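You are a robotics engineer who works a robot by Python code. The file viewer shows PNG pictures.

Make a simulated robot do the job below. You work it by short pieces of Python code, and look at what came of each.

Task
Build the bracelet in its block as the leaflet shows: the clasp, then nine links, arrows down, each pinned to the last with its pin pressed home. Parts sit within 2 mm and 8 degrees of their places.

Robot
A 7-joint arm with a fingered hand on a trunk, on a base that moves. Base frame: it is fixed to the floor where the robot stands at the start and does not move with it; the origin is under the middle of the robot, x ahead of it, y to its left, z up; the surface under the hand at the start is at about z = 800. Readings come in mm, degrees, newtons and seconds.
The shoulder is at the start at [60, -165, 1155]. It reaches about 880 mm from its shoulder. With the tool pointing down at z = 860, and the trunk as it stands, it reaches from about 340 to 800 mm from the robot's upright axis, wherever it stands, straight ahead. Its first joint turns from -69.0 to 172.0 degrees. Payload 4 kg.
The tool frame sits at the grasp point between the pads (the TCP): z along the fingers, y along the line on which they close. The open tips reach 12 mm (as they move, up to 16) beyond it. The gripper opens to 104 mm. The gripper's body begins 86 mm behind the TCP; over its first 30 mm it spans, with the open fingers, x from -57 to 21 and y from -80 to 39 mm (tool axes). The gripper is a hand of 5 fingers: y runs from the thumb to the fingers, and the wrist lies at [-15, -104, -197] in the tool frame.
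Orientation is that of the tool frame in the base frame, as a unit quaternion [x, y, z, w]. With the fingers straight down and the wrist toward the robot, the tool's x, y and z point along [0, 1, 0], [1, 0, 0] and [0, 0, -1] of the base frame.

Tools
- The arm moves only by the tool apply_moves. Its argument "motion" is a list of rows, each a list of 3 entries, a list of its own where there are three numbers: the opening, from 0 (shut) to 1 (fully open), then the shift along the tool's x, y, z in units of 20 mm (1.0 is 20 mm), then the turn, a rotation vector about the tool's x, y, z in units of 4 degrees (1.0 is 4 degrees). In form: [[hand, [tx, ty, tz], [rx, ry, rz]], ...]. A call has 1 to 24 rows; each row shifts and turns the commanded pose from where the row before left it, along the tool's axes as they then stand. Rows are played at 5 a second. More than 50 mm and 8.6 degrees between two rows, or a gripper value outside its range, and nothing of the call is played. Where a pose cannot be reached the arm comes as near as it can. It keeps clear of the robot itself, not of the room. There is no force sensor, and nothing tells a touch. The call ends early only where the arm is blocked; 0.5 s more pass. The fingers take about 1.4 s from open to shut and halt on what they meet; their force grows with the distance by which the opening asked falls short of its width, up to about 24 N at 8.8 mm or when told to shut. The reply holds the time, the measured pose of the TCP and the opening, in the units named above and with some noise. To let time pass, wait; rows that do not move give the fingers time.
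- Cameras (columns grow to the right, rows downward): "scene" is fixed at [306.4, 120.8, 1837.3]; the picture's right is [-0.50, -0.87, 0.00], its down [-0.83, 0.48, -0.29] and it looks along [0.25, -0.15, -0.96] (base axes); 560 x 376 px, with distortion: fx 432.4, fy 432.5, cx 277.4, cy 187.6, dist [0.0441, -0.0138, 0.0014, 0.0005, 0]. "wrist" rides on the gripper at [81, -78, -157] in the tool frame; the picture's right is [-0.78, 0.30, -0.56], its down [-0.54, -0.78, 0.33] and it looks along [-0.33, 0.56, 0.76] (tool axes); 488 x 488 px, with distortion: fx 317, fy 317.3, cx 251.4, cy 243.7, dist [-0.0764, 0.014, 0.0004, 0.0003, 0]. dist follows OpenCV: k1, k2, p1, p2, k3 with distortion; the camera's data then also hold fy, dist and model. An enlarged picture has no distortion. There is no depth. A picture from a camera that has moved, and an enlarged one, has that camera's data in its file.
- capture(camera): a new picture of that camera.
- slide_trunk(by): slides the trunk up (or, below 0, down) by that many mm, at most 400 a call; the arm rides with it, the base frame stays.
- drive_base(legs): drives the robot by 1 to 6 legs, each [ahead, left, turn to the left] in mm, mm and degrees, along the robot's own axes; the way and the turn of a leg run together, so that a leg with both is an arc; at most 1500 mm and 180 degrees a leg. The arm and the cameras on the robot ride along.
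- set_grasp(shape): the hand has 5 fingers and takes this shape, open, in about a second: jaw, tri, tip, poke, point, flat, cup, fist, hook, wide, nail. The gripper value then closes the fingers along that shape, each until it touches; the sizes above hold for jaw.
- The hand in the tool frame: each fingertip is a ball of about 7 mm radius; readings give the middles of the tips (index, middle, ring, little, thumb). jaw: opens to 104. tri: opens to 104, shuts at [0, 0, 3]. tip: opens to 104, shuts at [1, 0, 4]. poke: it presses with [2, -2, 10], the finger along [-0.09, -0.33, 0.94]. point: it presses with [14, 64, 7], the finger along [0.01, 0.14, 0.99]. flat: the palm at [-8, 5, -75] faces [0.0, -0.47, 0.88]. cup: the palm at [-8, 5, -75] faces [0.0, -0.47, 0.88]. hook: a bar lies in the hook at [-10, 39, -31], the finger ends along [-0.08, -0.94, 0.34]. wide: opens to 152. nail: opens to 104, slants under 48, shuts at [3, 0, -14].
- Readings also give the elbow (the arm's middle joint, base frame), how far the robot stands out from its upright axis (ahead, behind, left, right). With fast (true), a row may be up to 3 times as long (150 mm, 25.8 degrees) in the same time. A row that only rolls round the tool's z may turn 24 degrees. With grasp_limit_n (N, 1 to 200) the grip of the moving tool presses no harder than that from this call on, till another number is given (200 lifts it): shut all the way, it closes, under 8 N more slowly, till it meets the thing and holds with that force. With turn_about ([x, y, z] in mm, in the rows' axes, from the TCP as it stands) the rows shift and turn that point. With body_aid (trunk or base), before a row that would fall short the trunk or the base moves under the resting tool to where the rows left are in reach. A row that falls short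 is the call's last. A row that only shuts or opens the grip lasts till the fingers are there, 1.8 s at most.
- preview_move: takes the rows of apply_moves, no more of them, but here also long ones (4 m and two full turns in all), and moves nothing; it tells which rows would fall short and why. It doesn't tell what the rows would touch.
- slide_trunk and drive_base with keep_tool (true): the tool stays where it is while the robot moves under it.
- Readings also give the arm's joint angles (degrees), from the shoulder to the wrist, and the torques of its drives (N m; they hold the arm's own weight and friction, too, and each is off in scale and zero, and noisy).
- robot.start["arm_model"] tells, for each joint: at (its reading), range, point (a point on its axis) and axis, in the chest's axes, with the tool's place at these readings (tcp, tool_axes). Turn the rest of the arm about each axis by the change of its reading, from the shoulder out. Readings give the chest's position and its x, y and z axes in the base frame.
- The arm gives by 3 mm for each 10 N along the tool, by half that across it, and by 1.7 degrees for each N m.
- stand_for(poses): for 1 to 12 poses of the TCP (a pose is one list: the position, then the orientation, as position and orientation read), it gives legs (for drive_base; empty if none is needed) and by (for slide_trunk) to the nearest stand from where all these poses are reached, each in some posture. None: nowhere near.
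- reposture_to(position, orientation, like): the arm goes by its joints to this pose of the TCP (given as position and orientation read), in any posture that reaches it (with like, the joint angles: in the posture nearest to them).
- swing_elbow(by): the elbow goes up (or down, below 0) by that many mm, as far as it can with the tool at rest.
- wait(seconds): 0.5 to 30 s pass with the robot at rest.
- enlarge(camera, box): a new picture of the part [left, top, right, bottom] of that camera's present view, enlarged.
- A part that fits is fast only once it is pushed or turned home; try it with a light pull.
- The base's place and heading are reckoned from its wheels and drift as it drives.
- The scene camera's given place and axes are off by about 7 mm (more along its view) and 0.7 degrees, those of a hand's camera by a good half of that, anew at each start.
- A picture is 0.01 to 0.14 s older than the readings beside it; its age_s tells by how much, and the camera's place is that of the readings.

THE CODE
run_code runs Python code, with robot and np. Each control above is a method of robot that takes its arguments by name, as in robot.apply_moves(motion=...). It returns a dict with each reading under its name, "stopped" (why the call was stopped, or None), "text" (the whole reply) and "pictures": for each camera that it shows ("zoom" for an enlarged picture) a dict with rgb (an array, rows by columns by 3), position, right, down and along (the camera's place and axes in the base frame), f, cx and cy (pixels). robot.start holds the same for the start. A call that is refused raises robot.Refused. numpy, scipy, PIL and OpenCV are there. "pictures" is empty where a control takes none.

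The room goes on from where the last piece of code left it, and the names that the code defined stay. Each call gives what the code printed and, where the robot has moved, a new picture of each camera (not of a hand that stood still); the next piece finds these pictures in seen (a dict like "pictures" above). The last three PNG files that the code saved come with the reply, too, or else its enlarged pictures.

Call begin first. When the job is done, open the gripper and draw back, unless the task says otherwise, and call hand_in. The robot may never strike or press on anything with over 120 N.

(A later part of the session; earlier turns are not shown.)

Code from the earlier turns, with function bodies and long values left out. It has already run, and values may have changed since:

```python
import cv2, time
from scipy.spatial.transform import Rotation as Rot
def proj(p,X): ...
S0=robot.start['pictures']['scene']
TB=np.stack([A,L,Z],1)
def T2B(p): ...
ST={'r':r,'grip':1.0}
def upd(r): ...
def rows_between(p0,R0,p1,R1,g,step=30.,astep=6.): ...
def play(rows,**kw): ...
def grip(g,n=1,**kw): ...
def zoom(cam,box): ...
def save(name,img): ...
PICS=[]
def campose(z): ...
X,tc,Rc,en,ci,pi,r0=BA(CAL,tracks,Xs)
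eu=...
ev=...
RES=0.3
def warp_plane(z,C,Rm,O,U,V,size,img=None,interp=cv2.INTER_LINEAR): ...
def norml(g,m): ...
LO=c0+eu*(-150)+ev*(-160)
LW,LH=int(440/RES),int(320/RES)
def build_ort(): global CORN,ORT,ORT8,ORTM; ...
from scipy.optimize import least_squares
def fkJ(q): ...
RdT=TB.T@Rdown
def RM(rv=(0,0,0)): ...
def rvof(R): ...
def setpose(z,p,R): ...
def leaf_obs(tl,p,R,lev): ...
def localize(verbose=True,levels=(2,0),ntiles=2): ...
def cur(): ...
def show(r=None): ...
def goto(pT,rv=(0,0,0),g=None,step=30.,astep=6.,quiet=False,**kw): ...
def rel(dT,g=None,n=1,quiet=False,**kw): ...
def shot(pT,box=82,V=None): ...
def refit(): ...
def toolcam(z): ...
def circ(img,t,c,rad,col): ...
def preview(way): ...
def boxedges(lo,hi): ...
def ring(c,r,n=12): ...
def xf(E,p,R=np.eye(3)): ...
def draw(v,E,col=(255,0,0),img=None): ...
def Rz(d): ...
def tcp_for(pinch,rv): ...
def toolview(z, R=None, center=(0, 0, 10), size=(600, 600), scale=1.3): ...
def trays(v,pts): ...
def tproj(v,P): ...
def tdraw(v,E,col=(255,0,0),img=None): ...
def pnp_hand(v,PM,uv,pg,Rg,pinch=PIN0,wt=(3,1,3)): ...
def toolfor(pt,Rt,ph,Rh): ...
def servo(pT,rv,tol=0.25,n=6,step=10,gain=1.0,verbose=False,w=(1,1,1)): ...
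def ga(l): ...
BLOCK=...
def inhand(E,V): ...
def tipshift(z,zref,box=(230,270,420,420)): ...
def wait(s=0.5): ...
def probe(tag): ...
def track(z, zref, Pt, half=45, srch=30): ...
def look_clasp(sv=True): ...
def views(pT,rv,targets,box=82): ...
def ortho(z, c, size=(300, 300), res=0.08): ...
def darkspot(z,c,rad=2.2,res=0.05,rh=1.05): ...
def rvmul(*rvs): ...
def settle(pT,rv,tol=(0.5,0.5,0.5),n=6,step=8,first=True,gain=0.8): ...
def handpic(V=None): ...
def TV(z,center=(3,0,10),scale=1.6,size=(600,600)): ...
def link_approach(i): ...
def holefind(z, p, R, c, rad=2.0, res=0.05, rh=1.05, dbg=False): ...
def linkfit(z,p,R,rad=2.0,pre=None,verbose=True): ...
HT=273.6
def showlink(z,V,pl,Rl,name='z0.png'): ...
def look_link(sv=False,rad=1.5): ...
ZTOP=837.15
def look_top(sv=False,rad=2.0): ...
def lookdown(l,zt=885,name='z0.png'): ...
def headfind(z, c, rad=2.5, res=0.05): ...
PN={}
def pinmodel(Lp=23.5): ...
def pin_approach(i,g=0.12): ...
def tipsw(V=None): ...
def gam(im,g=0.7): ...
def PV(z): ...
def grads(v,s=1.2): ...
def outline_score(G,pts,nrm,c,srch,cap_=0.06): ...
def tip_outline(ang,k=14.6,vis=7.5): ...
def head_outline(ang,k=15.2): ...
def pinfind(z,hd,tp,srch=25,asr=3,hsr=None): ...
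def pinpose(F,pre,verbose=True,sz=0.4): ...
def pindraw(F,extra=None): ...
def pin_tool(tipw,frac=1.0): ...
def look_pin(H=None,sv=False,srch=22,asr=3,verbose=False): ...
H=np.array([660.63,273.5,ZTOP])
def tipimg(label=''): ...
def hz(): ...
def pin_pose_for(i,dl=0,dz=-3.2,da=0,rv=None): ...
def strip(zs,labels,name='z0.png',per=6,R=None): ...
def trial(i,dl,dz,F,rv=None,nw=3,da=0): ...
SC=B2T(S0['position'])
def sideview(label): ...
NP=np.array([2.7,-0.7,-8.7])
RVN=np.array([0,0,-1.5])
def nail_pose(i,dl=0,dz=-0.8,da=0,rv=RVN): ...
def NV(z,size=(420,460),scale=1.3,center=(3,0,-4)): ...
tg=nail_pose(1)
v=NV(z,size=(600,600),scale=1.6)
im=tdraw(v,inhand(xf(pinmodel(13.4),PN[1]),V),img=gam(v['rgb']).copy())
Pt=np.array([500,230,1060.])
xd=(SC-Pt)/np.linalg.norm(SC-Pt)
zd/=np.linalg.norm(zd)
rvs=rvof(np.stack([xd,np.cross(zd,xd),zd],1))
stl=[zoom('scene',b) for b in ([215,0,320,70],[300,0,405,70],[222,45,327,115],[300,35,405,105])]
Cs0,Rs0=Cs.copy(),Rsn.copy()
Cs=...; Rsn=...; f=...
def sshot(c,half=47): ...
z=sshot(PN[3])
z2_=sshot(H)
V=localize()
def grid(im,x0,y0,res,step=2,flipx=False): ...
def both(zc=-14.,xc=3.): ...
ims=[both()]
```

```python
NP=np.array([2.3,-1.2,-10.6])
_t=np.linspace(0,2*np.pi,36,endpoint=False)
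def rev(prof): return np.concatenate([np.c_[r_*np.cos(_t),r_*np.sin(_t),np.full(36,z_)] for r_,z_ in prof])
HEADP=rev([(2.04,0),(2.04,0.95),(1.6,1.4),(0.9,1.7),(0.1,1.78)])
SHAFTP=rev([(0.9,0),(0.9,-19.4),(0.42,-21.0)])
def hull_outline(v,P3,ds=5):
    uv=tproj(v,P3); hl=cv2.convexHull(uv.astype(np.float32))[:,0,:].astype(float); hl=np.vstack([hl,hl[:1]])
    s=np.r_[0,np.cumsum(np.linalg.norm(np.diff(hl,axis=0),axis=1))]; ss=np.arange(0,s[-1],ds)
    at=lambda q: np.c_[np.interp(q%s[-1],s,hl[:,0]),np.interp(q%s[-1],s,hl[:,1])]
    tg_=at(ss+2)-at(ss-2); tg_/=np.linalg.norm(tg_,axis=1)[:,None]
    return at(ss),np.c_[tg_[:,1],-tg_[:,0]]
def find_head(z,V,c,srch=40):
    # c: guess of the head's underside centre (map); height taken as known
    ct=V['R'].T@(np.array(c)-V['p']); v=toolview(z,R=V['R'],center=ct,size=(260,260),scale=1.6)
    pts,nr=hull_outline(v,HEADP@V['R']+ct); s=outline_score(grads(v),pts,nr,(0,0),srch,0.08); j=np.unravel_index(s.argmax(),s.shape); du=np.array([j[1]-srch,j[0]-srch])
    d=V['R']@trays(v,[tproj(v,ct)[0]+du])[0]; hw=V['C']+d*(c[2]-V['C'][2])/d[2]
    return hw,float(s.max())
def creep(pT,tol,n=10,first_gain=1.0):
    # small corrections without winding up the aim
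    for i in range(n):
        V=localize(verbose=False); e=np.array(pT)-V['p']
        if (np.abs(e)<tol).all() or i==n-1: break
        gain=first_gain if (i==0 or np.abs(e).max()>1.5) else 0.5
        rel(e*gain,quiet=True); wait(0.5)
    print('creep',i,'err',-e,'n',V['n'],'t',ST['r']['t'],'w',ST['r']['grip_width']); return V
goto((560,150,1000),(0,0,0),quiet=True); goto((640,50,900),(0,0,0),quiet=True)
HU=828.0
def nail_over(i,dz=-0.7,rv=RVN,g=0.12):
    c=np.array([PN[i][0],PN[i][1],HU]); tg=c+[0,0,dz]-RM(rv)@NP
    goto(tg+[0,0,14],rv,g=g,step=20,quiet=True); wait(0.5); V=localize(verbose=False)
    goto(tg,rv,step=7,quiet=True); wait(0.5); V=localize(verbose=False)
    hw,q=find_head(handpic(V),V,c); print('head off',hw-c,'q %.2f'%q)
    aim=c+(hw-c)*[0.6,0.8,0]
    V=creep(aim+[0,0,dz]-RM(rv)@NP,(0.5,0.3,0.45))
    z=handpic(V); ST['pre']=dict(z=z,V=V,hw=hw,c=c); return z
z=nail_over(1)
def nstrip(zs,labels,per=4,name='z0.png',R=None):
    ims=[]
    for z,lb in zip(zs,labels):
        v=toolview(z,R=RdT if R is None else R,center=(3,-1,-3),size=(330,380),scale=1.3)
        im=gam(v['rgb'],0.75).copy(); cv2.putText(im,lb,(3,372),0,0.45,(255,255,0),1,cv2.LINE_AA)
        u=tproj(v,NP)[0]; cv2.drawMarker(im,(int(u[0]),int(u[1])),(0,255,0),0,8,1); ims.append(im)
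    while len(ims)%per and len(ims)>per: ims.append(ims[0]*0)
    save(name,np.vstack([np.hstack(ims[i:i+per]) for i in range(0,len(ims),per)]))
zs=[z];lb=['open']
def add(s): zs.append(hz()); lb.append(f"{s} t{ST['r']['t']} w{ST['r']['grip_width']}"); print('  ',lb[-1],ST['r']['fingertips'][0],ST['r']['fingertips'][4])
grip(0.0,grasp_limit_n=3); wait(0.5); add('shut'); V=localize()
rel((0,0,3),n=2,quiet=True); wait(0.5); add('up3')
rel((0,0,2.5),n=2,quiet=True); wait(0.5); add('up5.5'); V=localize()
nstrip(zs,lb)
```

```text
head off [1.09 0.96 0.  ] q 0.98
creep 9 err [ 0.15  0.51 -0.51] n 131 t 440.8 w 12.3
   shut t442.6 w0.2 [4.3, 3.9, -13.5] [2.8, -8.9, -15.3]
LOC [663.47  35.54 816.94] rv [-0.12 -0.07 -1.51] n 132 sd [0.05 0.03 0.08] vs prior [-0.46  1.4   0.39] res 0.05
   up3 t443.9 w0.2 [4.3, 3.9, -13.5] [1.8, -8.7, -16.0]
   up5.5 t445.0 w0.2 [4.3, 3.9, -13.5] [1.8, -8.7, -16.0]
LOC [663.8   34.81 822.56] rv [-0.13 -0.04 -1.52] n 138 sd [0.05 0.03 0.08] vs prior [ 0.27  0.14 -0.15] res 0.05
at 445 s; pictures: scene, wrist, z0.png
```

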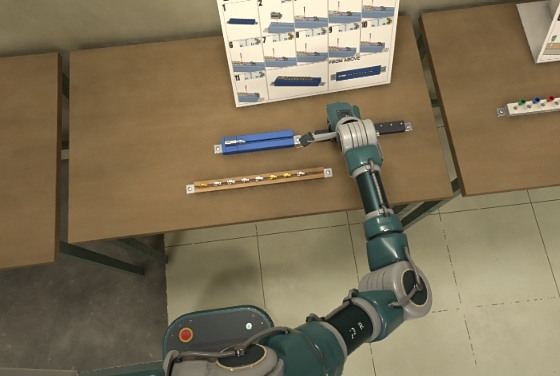

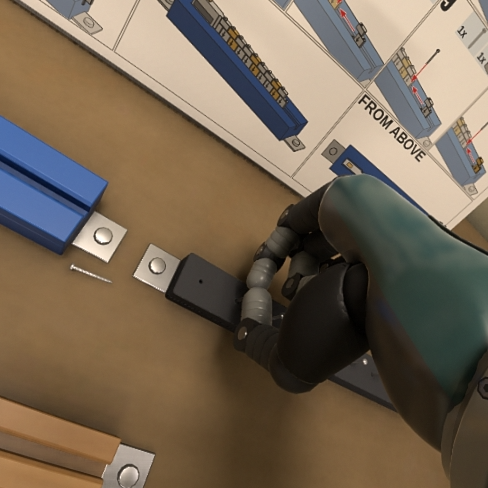

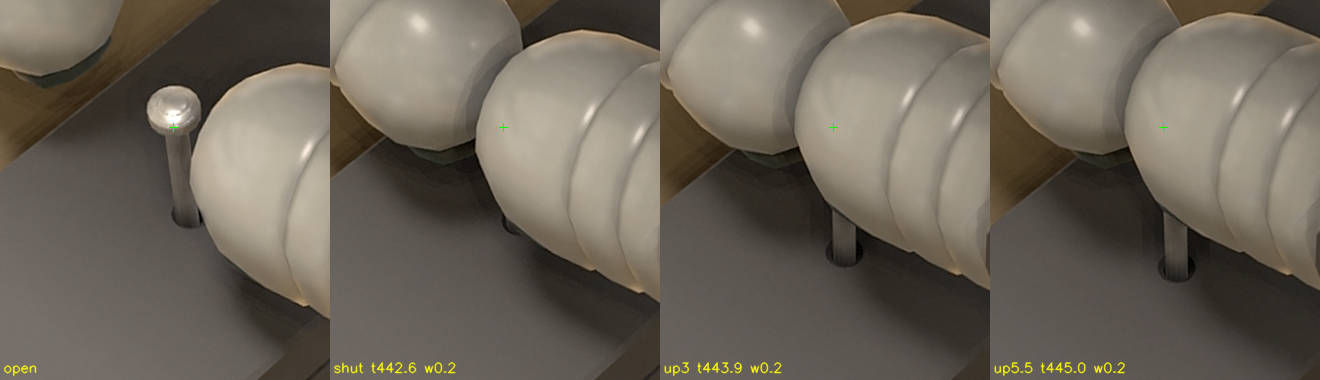

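```python
zs=[];lb=[]
rel((0,0,2.0),n=1,quiet=True); wait(0.5); add('up7.5')
rel((0,0,1.5),n=1,quiet=True); wait(0.5); add('up9'); V=localize()
nstrip(zs,lb)
```

```text
up7.5 t446.0 w0.2 [4.3, 3.9, -13.5] [1.8, -8.7, -16.0]
   up9 t447.0 w0.2 [4.3, 3.9, -13.5] [1.8, -8.7, -16.0]
LOC [664.26  34.85 825.69] rv [-0.13 -0.04 -1.51] n 139 sd [0.04 0.03 0.08] vs prior [-0.29  1.6  -0.96] res 0.05
at 447 s; pictures: scene, wrist, z0.png
```

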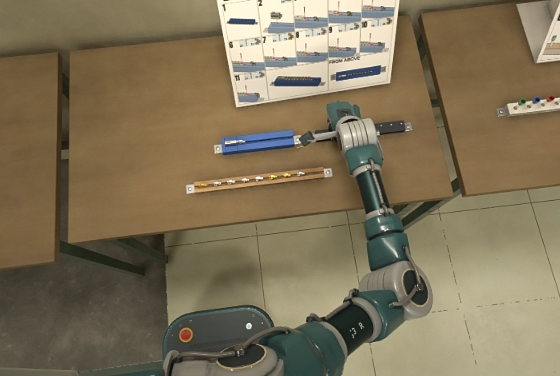

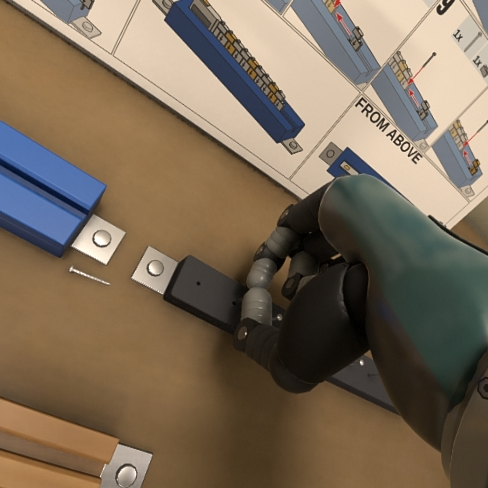

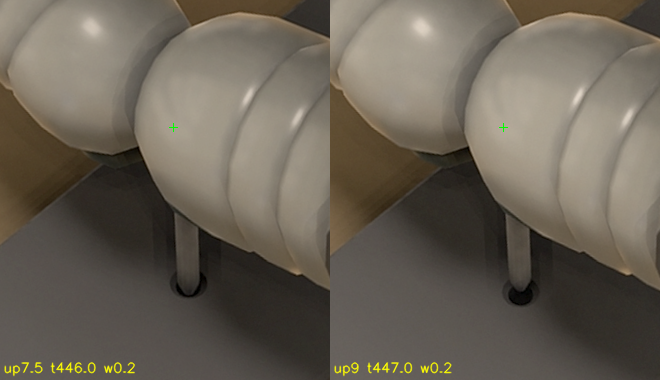

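```python
def axisR(ax):
    # rotation taking (0,0,-1) to ax
    w=np.cross([0,0,-1.],ax); s=np.linalg.norm(w); c=-ax[2]
    return Rot.from_rotvec(w/s*np.arctan2(s,c)).as_matrix() if s>1e-9 else (np.eye(3) if c>0 else np.diag([1.,-1,-1]))
TIPP=rev([(0.9,8.5),(0.9,1.6),(0.42,0)])
def find_tip(z,tp,hd,srch=20,angs=(-4,-2,0,2,4),vis=8.0,Rup=None):
    v=toolview(z,R=RdT if Rup is None else Rup,center=(3,-1,6),size=(360,400),scale=1.6); G=grads(v,1.0)
    ax=(tp-hd)/np.linalg.norm(tp-hd); P=TIPP@axisR(ax).T+tp; pts,nr=hull_outline(v,P,3); ut=tproj(v,tp)[0]
    up=tproj(v,tp-ax*vis)[0]-ut; keep=((pts-ut)@up)/(up@up)<0.9; pts,nr=pts[keep]-ut,nr[keep]
    low=(pts@up)/(up@up)<0.2; pts=np.vstack([pts,pts[low]]); nr=np.vstack([nr,nr[low]]); best=(-1,)
    for a in np.radians(angs):
        M=np.array([[np.cos(a),np.sin(a)],[-np.sin(a),np.cos(a)]]); s=outline_score(G,pts@M.T,nr@M.T,ut,srch,0.07); j=np.unravel_index(s.argmax(),s.shape)
        if s.max()>best[0]: best=(float(s.max()),ut+[j[1]-srch,j[0]-srch],a,pts@M.T)
    return dict(v=v,q=best[0],ut=best[1],ang=np.degrees(best[2]),pts=best[3]+best[1],d=trays(v,[best[1]])[0])
PS=dict(h=NP.copy(),t=NP+[0,0,21.])
def tip_from_ray(d,hd,Lp=21.0):
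    o=tc-hd; b=o@d; disc=b*b-(o@o-Lp*Lp); return tc+d*(-b+np.sqrt(max(disc,0)))
def look_pin(H=None,sv=False,srch=20,keep=False,name='z0.png'):
    V=localize(verbose=False); z=handpic(V); F=find_tip(z,PS['t'],PS['h'],srch); t=tip_from_ray(F['d'],PS['h'])
    if F['q']>0.35 and not keep: PS['t']=t
    PS['F']=F; PS['z']=z
    tw=V['p']+V['R']@t; hw=V['p']+V['R']@PS['h']; lean=np.degrees((tw-hw)[:2]/21)
    print('tip',tw if H is None else tw-H,'lean',lean,'tool',t,'q %.2f ang %d'%(F['q'],F['ang']),'w',ST['r']['grip_width'],'t',ST['r']['t'])
    if sv:
        im0=gam(F['v']['rgb'],0.8); im=im0.copy()
        for p_ in F['pts']: cv2.circle(im,(int(round(p_[0])),int(round(p_[1]))),0,(255,0,0),-1)
        if H is not None: im=tdraw(F['v'],inhand(ring(H,1.2)+[(H,H+[0,0,3.])],V),(0,255,0),im)
        save(name,cv2.resize(np.hstack([im0,im]),None,fx=1.3,fy=1.3,interpolation=cv2.INTER_CUBIC))
    return tw,lean
Hh=np.array([PN[1][0],PN[1][1],815.1])
look_pin(Hh,srch=30)
rel((0,0,5),n=2,quiet=True); wait(0.5); look_pin(Hh,True)
```

```text
tip [ 0.4  -0.17  0.24] lean [-3.5  -1.98] tool [ 1.59 -2.48 10.35] q 1.00 ang 2 w 0.2 t 447.0
tip [ 0.14 -0.33  4.66] lean [-2.58 -2.92] tool [ 1.25 -2.13 10.35] q 1.00 ang -4 w 0.2 t 448.3
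at 448 s; pictures: scene, wrist, z0.png
```

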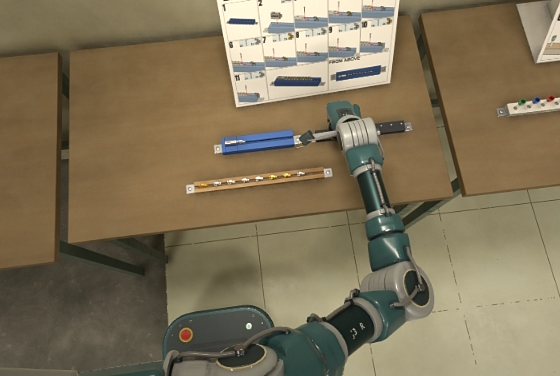

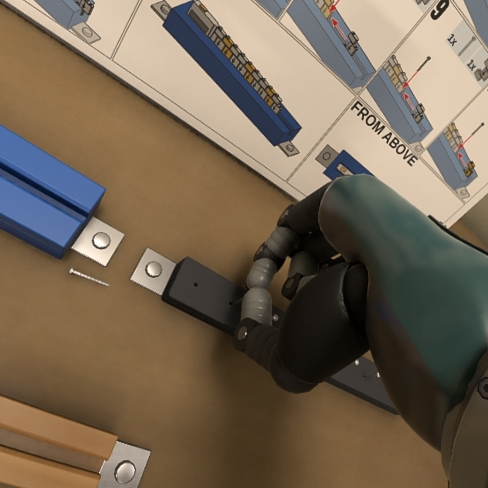

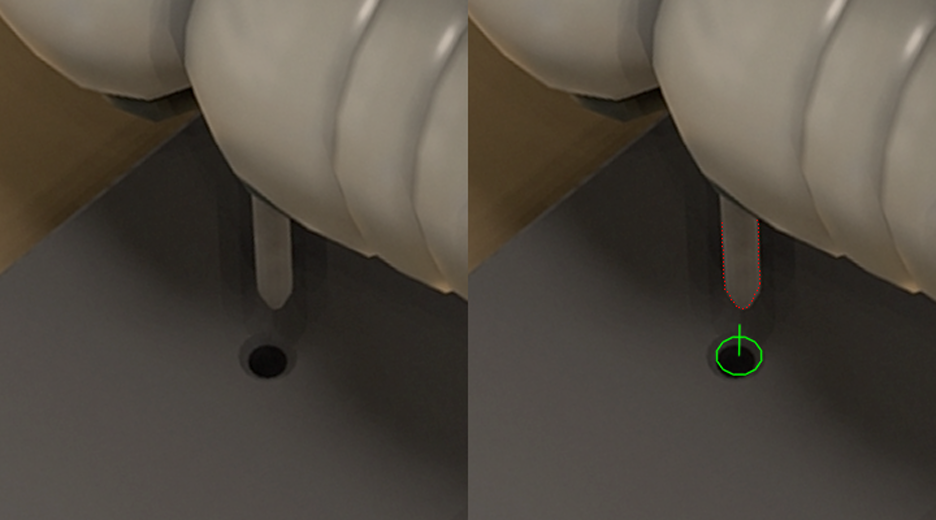

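```python
def pin_tool(tipw,frac=0.5,rv0=RVN):
    R0=RM(rv0); ax=R0@(PS['t']-PS['h']); ax/=np.linalg.norm(ax)
    R=Rot.from_rotvec(np.cross(ax,[0,0,-1.])*frac).as_matrix()@R0
    return np.array(tipw,float)-R@PS['t'],rvof(R)
def path(pts,rvs,step=15,astep=3):
    p0,R0=cur(); rows=[]
    for pT,rv in zip(pts,rvs):
        rows+=rows_between(p0,R0,np.array(pT,float),RM(rv),ST['grip'],step,astep); p0,R0=np.array(pT,float),RM(rv)
    r=play(rows)
    if 'out of reach' in r['text']: print('SHORT')
    return r
def carry_pin(H,above=5):
    pT,rv=pin_tool(H+[0,0,above]); p0,R0=cur()
    path([[p0[0],p0[1],pT[2]+8],pT+[0,0,8],pT],[rv,rv,rv]); wait(0.5)
carry_pin(H); tw,lean=look_pin(H,True); print(ST['r']['joint angles'])
```

```text
tip [-0.81 -0.7   3.14] lean [-1.27 -3.18] tool [ 0.66 -2.19 10.31] q 0.92 ang 0 w 0.2 t 453.2
[23.4, 33.4, -32.7, 96.6, 19.4, -65.8, 36.3]
at 453 s; pictures: scene, wrist, z0.png
```

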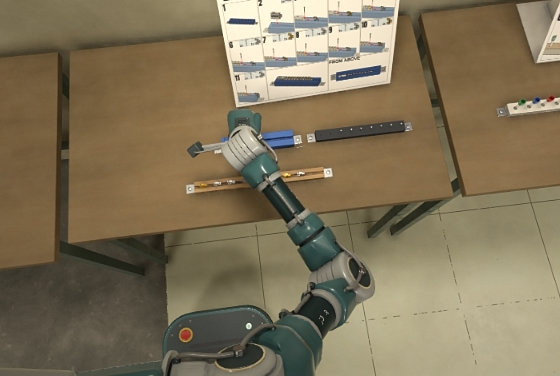

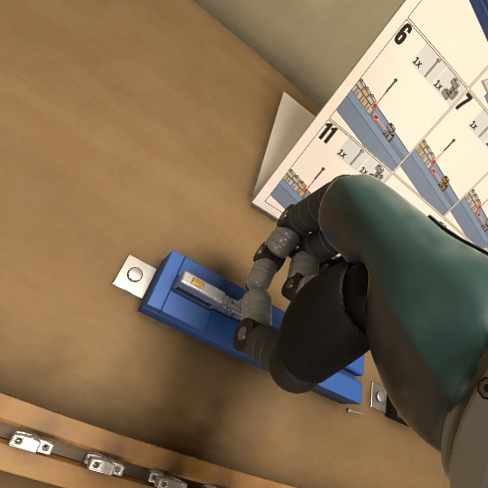

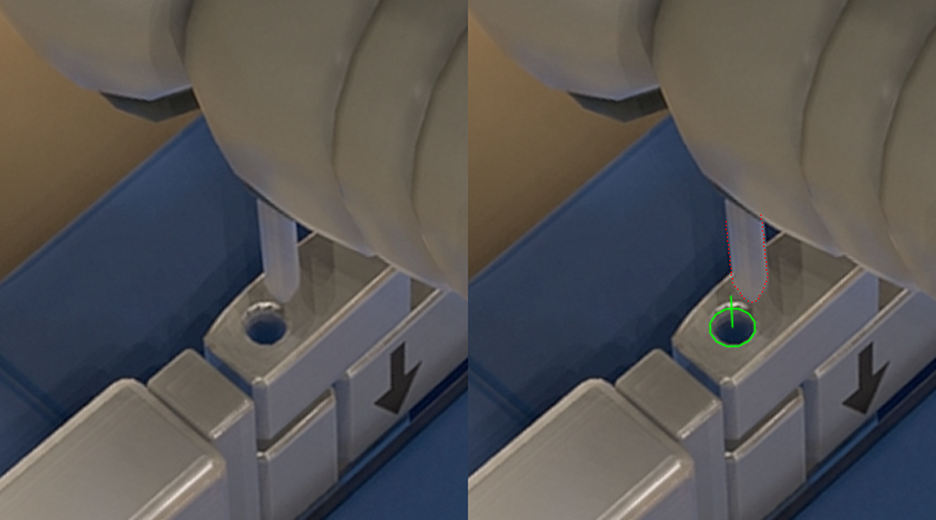

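```python
def center_pin(H,tw,hgt=1.5,tol=0.45,n=7):
    for i in range(n):
        e=H+[0,0,hgt]-tw
        if np.hypot(*e[:2])<tol and abs(e[2])<1.0: return tw,True
        rel(e*(1.0 if np.abs(e).max()>1.3 else 0.6),quiet=True); wait(0.5); tw,lean=look_pin(H,True)
        if PS['F']['q']<0.45: return tw,False
    return tw,False
tw,ok=center_pin(H,tw); print(ok)
if ok:
    e=H-tw; rel((e[0]*0.5,e[1]*0.5,e[2]-1.8),n=2,quiet=True); wait(0.5); tw,lean=look_pin(H,True,keep=True)
```

```text
tip [-0.59 -0.34  1.81] lean [-1.27 -3.46] tool [ 0.56 -2.18 10.3 ] q 0.83 ang -2 w 0.2 t 454.3
tip [ 0.56 -0.17  2.21] lean [-1.13 -3.34] tool [ 0.6  -2.13 10.31] q 0.90 ang -2 w 0.2 t 455.2
tip [-0.41  0.3   1.42] lean [-1.14 -3.07] tool [ 0.7  -2.14 10.32] q 0.95 ang -4 w 0.2 t 456.2
tip [ 0.73 -0.64  2.17] lean [-1.27 -3.19] tool [ 0.66 -2.19 10.31] q 0.96 ang -2 w 0.2 t 457.4
tip [-0.12  0.74  1.45] lean [-1.15 -3.07] tool [ 0.7  -2.14 10.32] q 0.90 ang -4 w 0.2 t 458.3
tip [-0.14 -0.06  1.71] lean [-1.26 -3.19] tool [ 0.66 -2.19 10.31] q 0.84 ang -4 w 0.2 t 459.3
True
tip [ 0.48 -0.04 -1.78] lean [-0.24 -4.26] tool [ 0.28 -1.8  10.29] q 0.78 ang -4 w 0.2 t 460.6
at 461 s; pictures: scene, wrist, z0.png
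```

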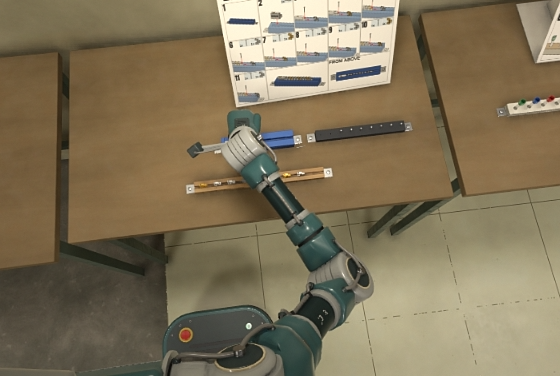

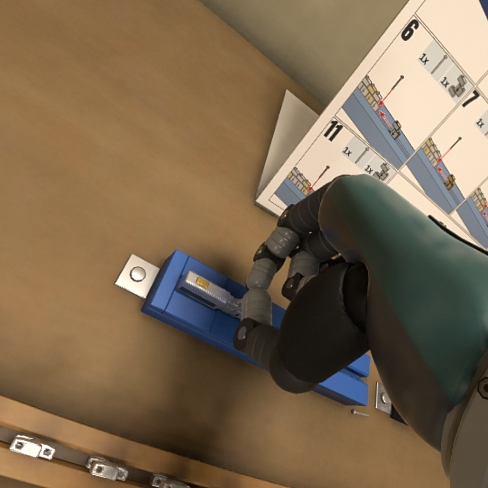

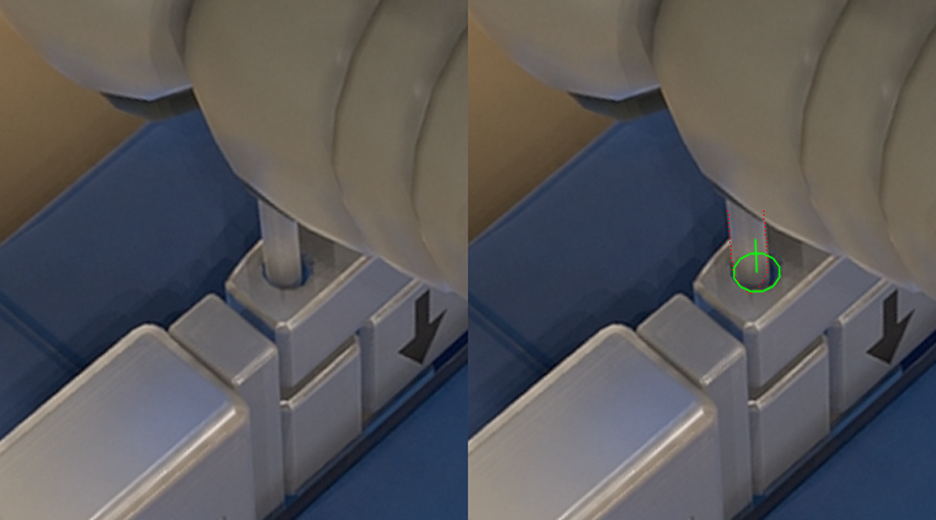

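```python
def headw(V=None):
    V=V or ST['V']; return V['p']+V['R']@PS['h']
zs=[];lb=[]
def feed(H,heights,off=(0,0)):
    for hh in heights:
        e=H+[off[0],off[1],hh]-headw(); rel((e[0]*0.7,e[1]*0.7,e[2]),n=max(1,int(abs(e[2])/1.7)),quiet=True); wait(0.5); V=localize(verbose=False); add(f'h{hh}'); print('   head',headw()-H, ST['r']['joint torques'])
feed(H,(14,10,6.5,4.0),off=(0.1,0.3))
nstrip(zs,lb)
```

```text
h14 t462.2 w0.2 [4.3, 3.9, -13.5] [1.8, -8.7, -16.0]
   head [ 0.62  0.93 14.77] [14.71, 4.6, 2.69, 5.63, -0.33, 0.36, -0.04]
   h10 t463.3 w0.2 [4.3, 3.9, -13.5] [1.8, -8.7, -16.0]
   head [-0.34 -0.27 10.24] [14.41, 5.27, 2.66, 5.75, -0.32, 0.34, -0.06]
   h6.5 t464.6 w0.2 [4.3, 3.9, -13.5] [1.8, -8.7, -16.0]
   head [0.13 0.2  6.89] [13.04, 4.74, 2.32, 4.72, -0.25, 0.16, -0.11]
   h4.0 t465.6 w0.2 [4.6, 3.9, -14.8] [1.8, -8.7, -16.0]
   head [0.64 0.17 5.77] [11.98, 4.56, 1.89, 4.11, -0.27, 0.1, -0.11]
at 466 s; pictures: scene, wrist, z0.png
```

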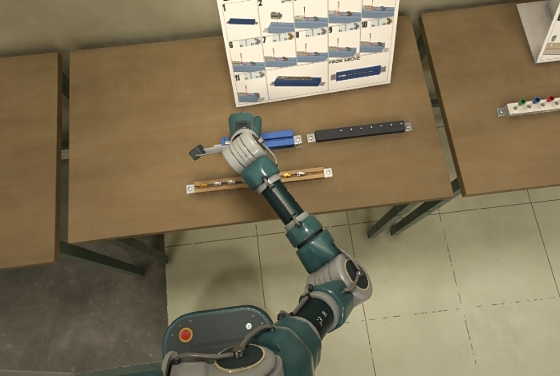

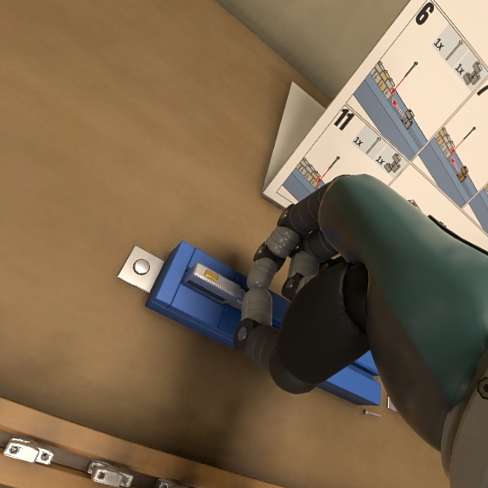

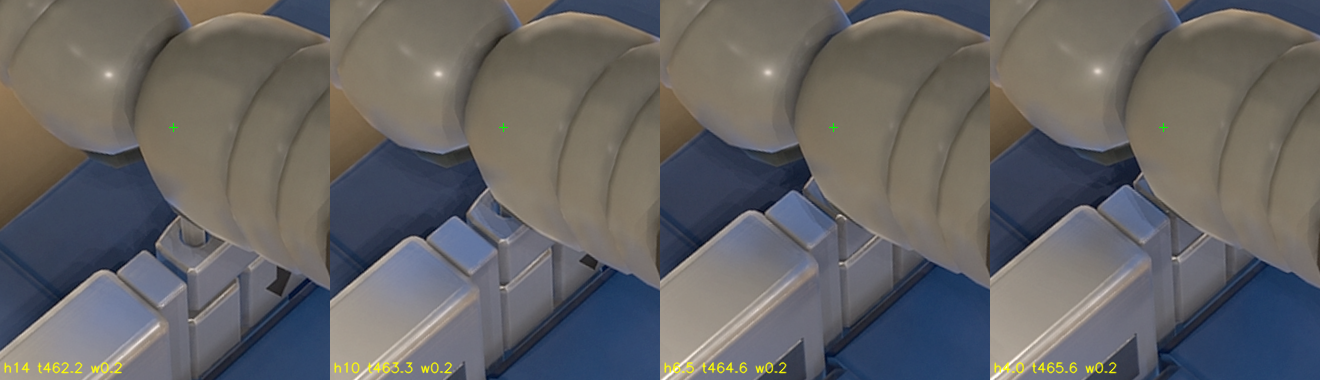

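```python
rel((0,0,1.8),quiet=True); wait(0.5); grip(0.12); wait(0.5); V=localize(); z=handpic(V); print(ST['r']['joint torques'])
rel((0,0,25),n=3,quiet=True)
def sidelook(l,name='z0.png',g=None):
    ids=views((622,l-72,862),(0,-25,0),[(ga(l),l,832)]); z=PICS[ids[0]]
    res=0.06; O=np.array([ga(l),l+25,852.]); im=gam(warp_plane(z,z['C'],z['Rc'],O,np.array([0,-res,0]),np.array([0,0,-res]),(800,560),interp=cv2.INTER_CUBIC),0.9).copy()
    for hh in range(0,14,2):
        y=int(round((852-ZTOP-hh)/res)); cv2.line(im,(int(29/res),y),(int(31/res),y),(255,0,0),1); cv2.putText(im,str(hh),(int(31.5/res),y+4),0,0.4,(255,0,0),1,cv2.LINE_AA)
    save(name,im); return z
zS=sidelook(H[1])
```

```text
LOC [662.68 271.94 830.81] rv [ 1.23 -1.52 -1.47] n 87 sd [0.08 0.05 0.1 ] vs prior [ 0.28  0.46 -0.17] res 0.03
[16.12, 4.49, 3.01, 6.5, -0.37, 0.48, -0.04]
LOC [620.99 203.89 858.93] rv [  0.3  -24.99  -0.04] n 322 sd [0.06 0.03 0.06] vs prior [ 0.09  0.89 -0.38] res 0.05
[53] [-1.8, 42.3, -19.9, 108.3, -2.8, -37.6, 48.4] None
at 471 s; pictures: scene, wrist, z0.png
```

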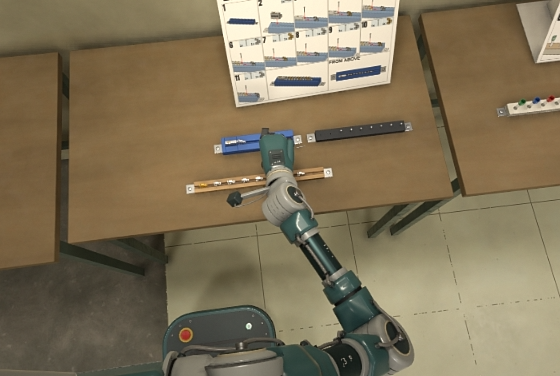

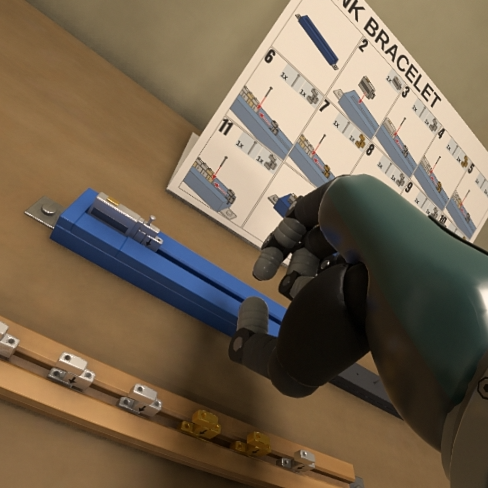

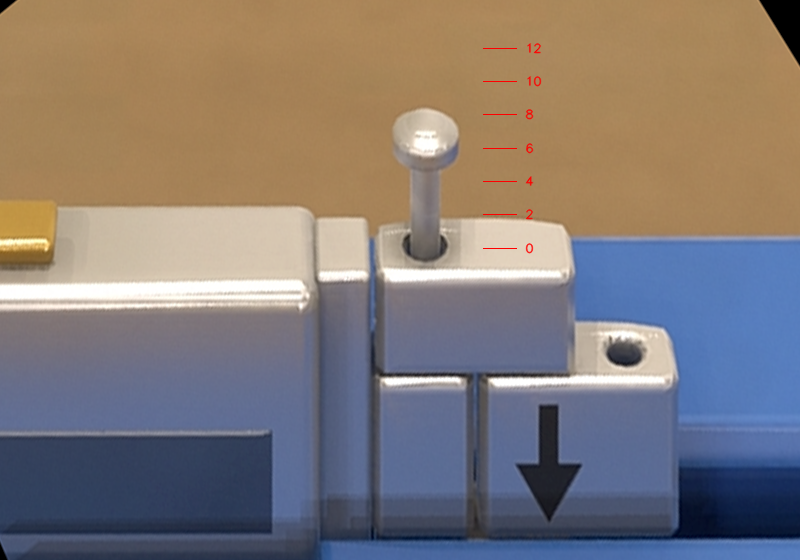

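```python
goto((660,262,880),(0,0,0),quiet=True)
r=upd(robot.set_grasp(shape='poke')); ST['grip']=1.0; print(r['fingertips'],r['grip_width'])
rel((0,0,0),grasp_limit_n=200); wait(0.5); print(ST['r']['fingertips'])
V=localize(); z=zoom('wrist',[180,240,280,340]); t=toolcam(z); im=gam(z['rgb'],0.8).copy()
circ(im,t,np.array(ST['r']['fingertips'][0]),6.5,(255,0,0)); circ(im,t,np.array(ST['r']['fingertips'][0])+[-0.6,0,-1.8],6.5,(0,255,0)); save('z0.png',im)
```

```text
[[1.9, 1.9, 4.8], [-8.3, -3.6, -41.7], [-25.5, -6.5, -52.5], [-38.5, -9.3, -55.0], [12.8, 2.2, -35.7]] 0.0
t 474.9 T [660.26 260.65 881.48] rv [-0.2  -0.06 -0.26] w 0.0 tips [2.7, 0.1, 2.5] [6.1, -3.3, -40.2] stop None 
[[2.7, 0.1, 2.5], [-9.2, -4.2, -47.2], [-25.0, -6.0, -55.6], [-36.6, -9.4, -62.1], [6.3, -2.9, -40.5]]
LOC [659.35 261.35 880.74] rv [-0.11 -0.05 -0.17] n 109 sd [0.05 0.05 0.09] vs prior [-0.38  0.44 -0.51] res 0.03
at 475 s; pictures: scene, wrist, z0.png
```

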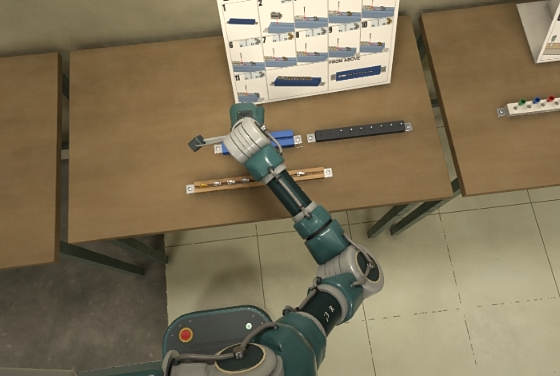

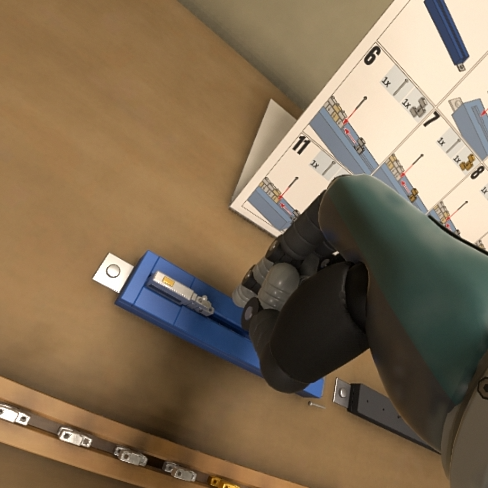

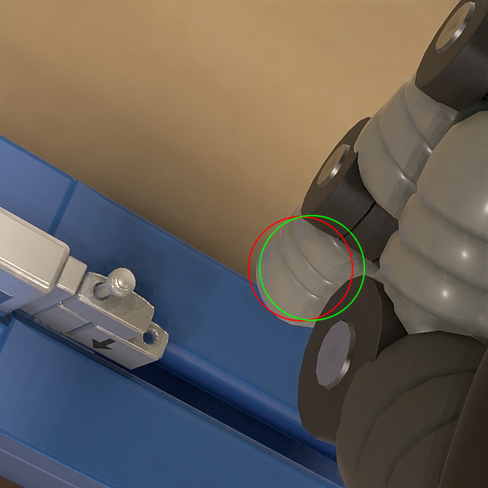

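```python
PK=np.array([2.2,-0.5,1.8]); RPK=6.4
def fz(tau0):
    r=ST['r']; p,R,pts,J=fkJ(np.array(r['joint angles'])); Jz=J[2]*180/np.pi/1000; d=np.array(r['joint torques'])-tau0
    w=np.array([1,1,2,2,6,6,6.]); return float(-(Jz*w*w)@d/((Jz*w)@(Jz*w)))
def poke_pose(H,hb): return H+[0,0,hb+RPK]-RdT@PK
def pstrip(zs,labels,per=4,name='z0.png'):
    ims=[]
    for z,lb_ in zip(zs,labels):
        v=toolview(z,R=RdT,center=(3,0,9),size=(330,330),scale=1.2)
        im=gam(v['rgb'],0.75).copy(); cv2.putText(im,lb_,(3,322),0,0.45,(255,255,0),1,cv2.LINE_AA); ims.append(im)
    while len(ims)%per and len(ims)>per: ims.append(ims[0]*0)
    save(name,np.vstack([np.hstack(ims[i:i+per]) for i in range(0,len(ims),per)]))
goto(poke_pose(H,20),(0,0,0),quiet=True,step=15); wait(0.5); localize(verbose=False)
goto(poke_pose(H,10),(0,0,0),quiet=True,step=5); wait(0.5)
V=creep(poke_pose(H,10),(0.5,0.5,1.0),n=4); tau0=np.array(ST['r']['joint torques'])
zs=[];lb=[]
def pstep(dz):
    V=ST['V']; e=poke_pose(H,0)-V['p']; rel((0.4*e[0],0.4*e[1],-dz),n=max(1,int(dz/1.5)),quiet=True); wait(0.5); V=localize(verbose=False); e=V['p']-poke_pose(H,0); F=fz(tau0)
    zs.append(hz()); lb.append('h%.1f F%.0f'%(e[2],F)); print('poke',e,'F %.1f'%F,ST['r']['fingertips'][0],ST['r']['stopped']); return e[2],F
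for dz in (2,3,3,3):
    hh,F=pstep(dz)
    if F>25: break
pstrip(zs,lb)
```

```text
creep 0 err [0.43 0.29 0.47] n 74 t 478.0 w 0.0
poke [0.7  0.49 8.14] F -0.4 [2.7, 0.1, 2.5] None
poke [1.22 0.06 6.32] F 2.6 [1.4, 0.8, 3.2] None
poke [0.47 0.36 2.3 ] F 0.7 [2.9, 2.4, 3.3] None
poke [ 1.25 -0.59 -0.17] F 3.2 [1.8, 1.0, 3.0] None
at 483 s; pictures: scene, wrist, z0.png
```

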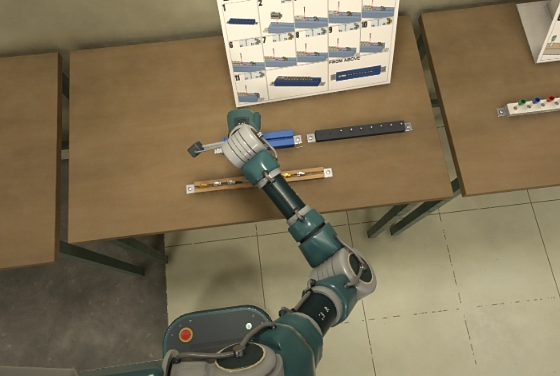

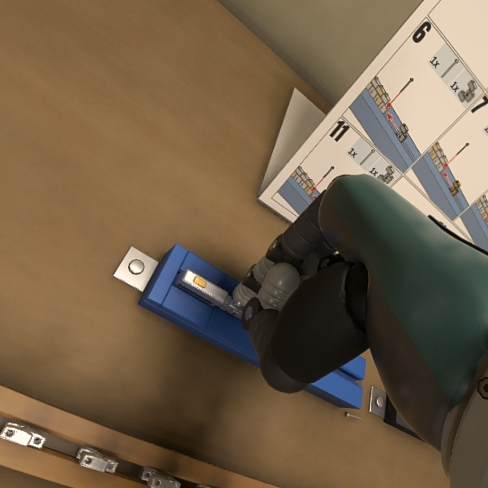

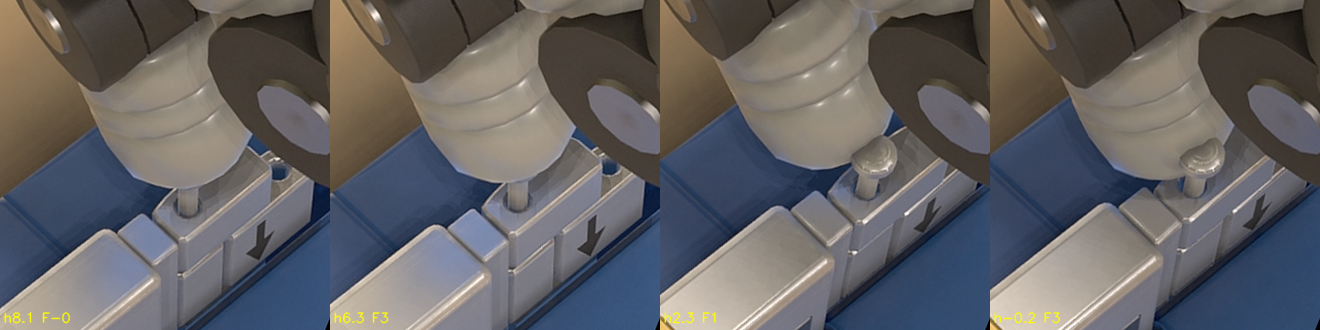

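```python
rel((1.0,0,10),n=3,quiet=True); rel((0,0,25),n=2,quiet=True)
zS=sidelook(H[1],'z1.png')
z=lookdown(H[1]); save('z0.png',ortho(z,(ga(HT),HT-2,ZTOP),(700,350),0.05))
```

```text
LOC [621.42 202.49 862.15] rv [  0.1  -24.6   -0.01] n 316 sd [0.06 0.03 0.06] vs prior [ 0.59  0.54 -0.21] res 0.05
[54] [-1.1, 43.4, -20.7, 108.7, -2.2, -38.4, 49.1] None
LOC [687.37 195.45 884.59] rv [ 0.2  17.85 -0.28] n 157 sd [0.02 0.03 0.06] vs prior [-0.05  0.55  0.39] res 0.09
at 490 s; pictures: scene, wrist, z1.png, z0.png
```

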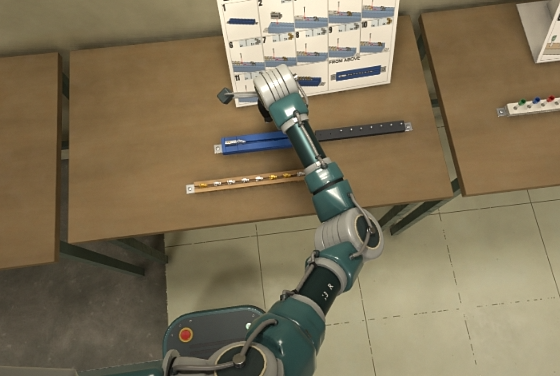

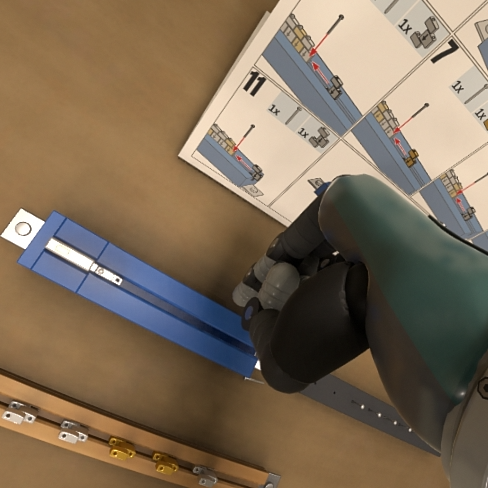

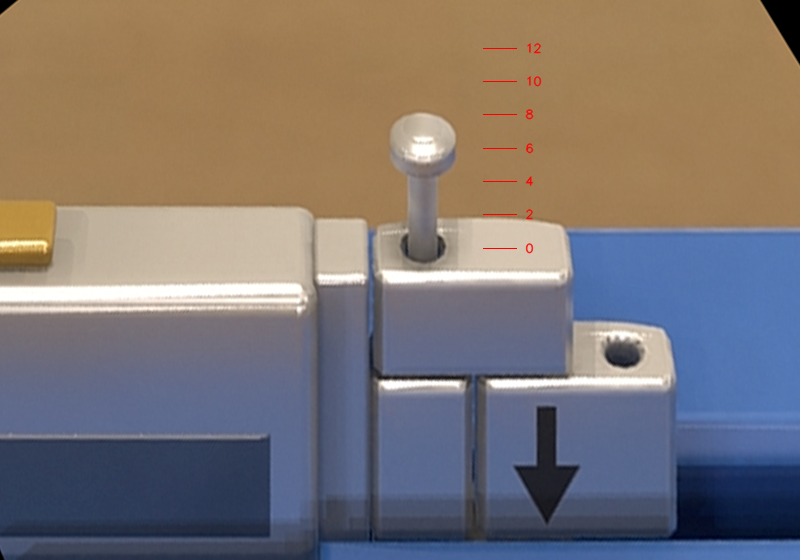

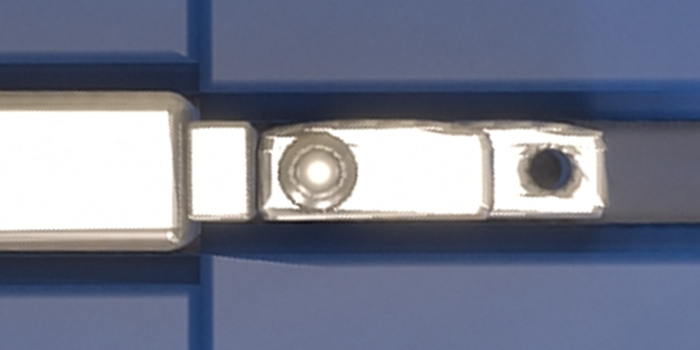

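```python
H=np.array([660.45,273.2,ZTOP])
goto((662,262,875),(0,0,0),quiet=True)
upd(robot.set_grasp(shape='nail')); ST['grip']=1.0; grip(0.1); grip(0.0,grasp_limit_n=5); wait(0.5); show()
TN=np.array([1.4,-6.0,-8.4])
def press_pose(H,hb): return H+[0,0,hb]-RdT@TN
goto(press_pose(H,18),(0,0,0),quiet=True,step=15); wait(0.5); localize(verbose=False)
goto(press_pose(H,10.5),(0,0,0),quiet=True,step=4); wait(0.5)
V=creep(press_pose(H,10.5),(0.6,0.6,1.2),n=4); tau0=np.array(ST['r']['joint torques'])
zs=[hz()];lb=['start']
def pstep(dz):
    V=ST['V']; e=press_pose(H,0)-V['p']; rel((0.3*e[0],0.3*e[1],-dz),n=max(1,int(dz/1.5)),quiet=True); wait(0.5); V=localize(verbose=False); e=V['p']-press_pose(H,0); F=fz(tau0)
    zs.append(hz()); lb.append('h%.1f F%.0f'%(e[2],F)); print('press',e,'F %.1f'%F,ST['r']['fingertips'][0],ST['r']['fingertips'][4],ST['r']['stopped']); return e[2],F
for dz in (3,3,3):
    hh,F=pstep(dz)
    if F>25: break
nstrip(zs,lb)
```

```text
t 495.9 T [663.14 260.78 874.88] rv [-0.14  0.03 -0.17] w 0.0 tips [4.4, 4.4, -13.3] [3.0, -6.9, -15.1] stop None 
creep 1 err [-0.54 -0.04 -0.45] n 74 t 499.8 w 0.0
press [-0.33 -0.72  7.05] F 0.9 [4.4, 4.4, -13.3] [3.0, -6.9, -15.1] None
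press [ 0.32 -0.28  6.27] F 3.7 [5.4, 4.7, -13.5] [2.3, -7.1, -16.3] None
press [ 0.61 -0.61  5.3 ] F 6.3 [3.5, 3.4, -13.5] [2.3, -7.1, -16.3] None
at 504 s; pictures: scene, wrist, z0.png
```

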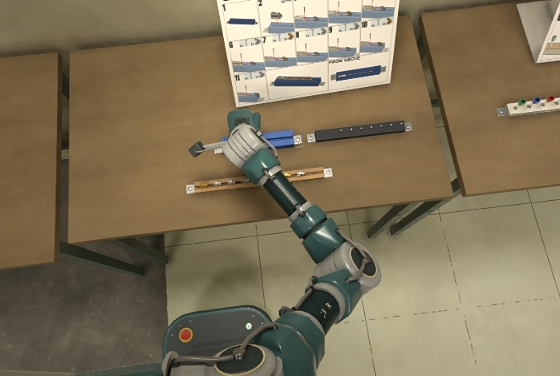

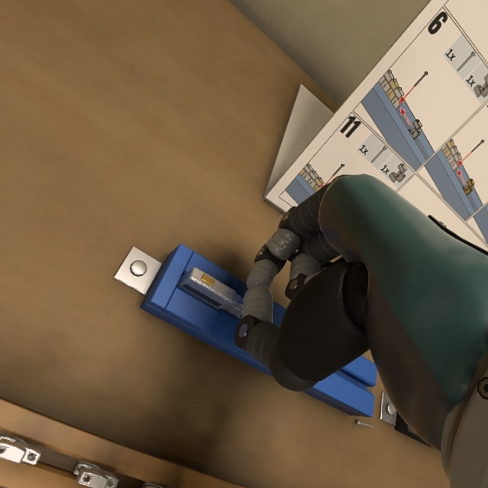

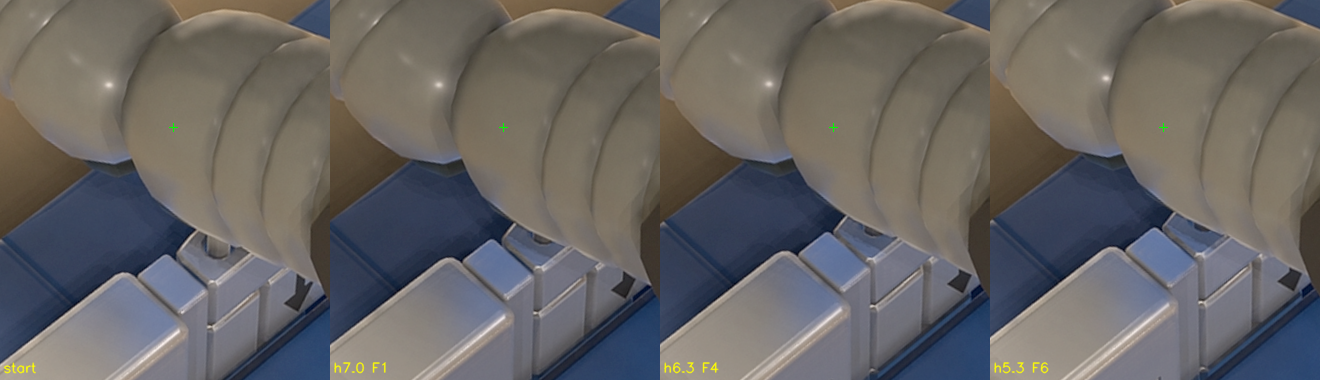

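```python
zs=[];lb=[]
for dz in (2.5,2.5,2.5,2.5):
    hh,F=pstep(dz); print(ST['r']['joint torques'],tau0)
    if F>20 or hh<0 or ST['r']['stopped']: break
nstrip(zs,lb)
```

```text
press [ 0.45 -0.37  2.11] F 5.0 [3.5, 3.4, -13.5] [2.3, -7.1, -16.3] None
[12.6, 5.17, 2.31, 4.01, -0.29, 0.17, -0.08] [16.98  4.91  3.51  5.79 -0.37  0.43 -0.02]
press [0.42 0.43 0.07] F 5.4 [3.5, 3.4, -13.5] [2.3, -7.1, -16.3] None
[12.71, 3.74, 1.82, 4.03, -0.15, 0.23, -0.09] [16.98  4.91  3.51  5.79 -0.37  0.43 -0.02]
press [ 0.45  0.21 -0.69] F 7.2 [3.5, 3.4, -13.5] [2.3, -7.1, -16.3] None
[11.58, 3.61, 1.5, 3.1, -0.11, 0.15, -0.09] [16.98  4.91  3.51  5.79 -0.37  0.43 -0.02]
at 507 s; pictures: scene, wrist, z0.png
```

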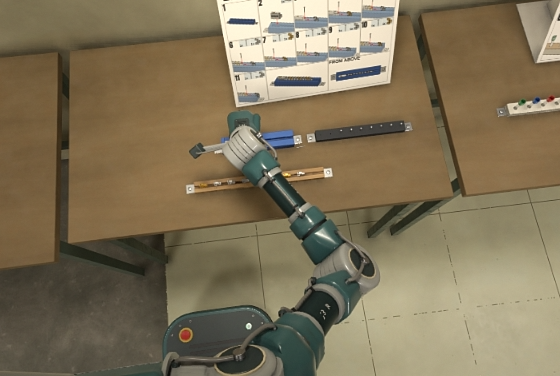

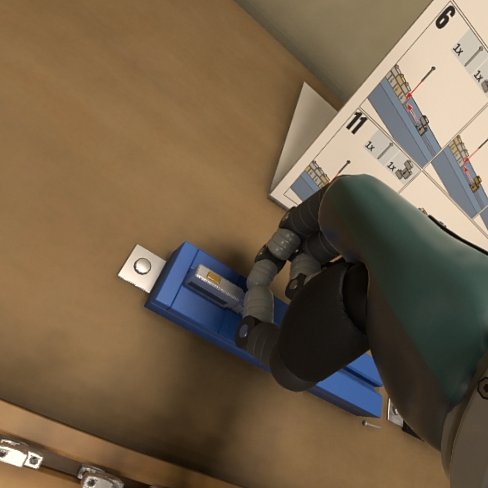

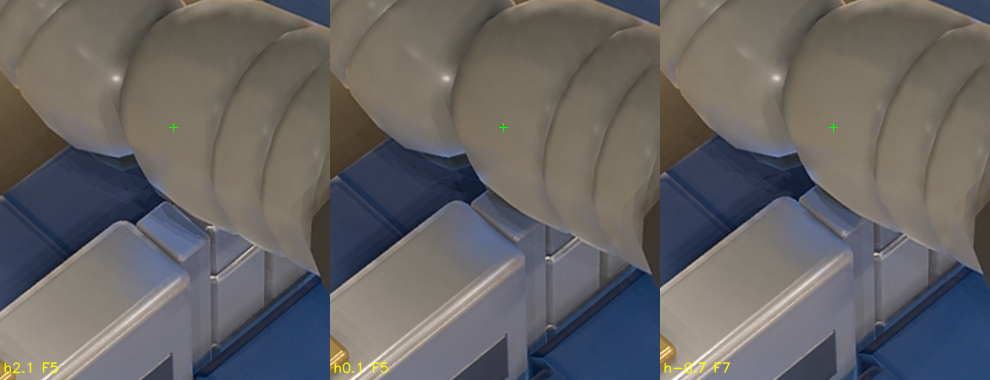

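```python
hh,F=pstep(2.5)
rel((0,0,12),n=4,quiet=True); rel((0,0,25),n=2,quiet=True)
zS=sidelook(H[1],'z1.png')
```

```text
press [ 0.32  0.1  -1.3 ] F 10.9 [3.5, 3.4, -13.5] [2.0, -7.5, -16.7] None
LOC [623.46 202.86 862.48] rv [ -0.09 -25.16  -0.14] n 321 sd [0.05 0.03 0.06] vs prior [0.8  1.29 0.  ] res 0.06
[56] [1.2, 46.7, -25.6, 108.3, -6.0, -38.4, 56.6] None
at 513 s; pictures: scene, wrist, z1.png
```

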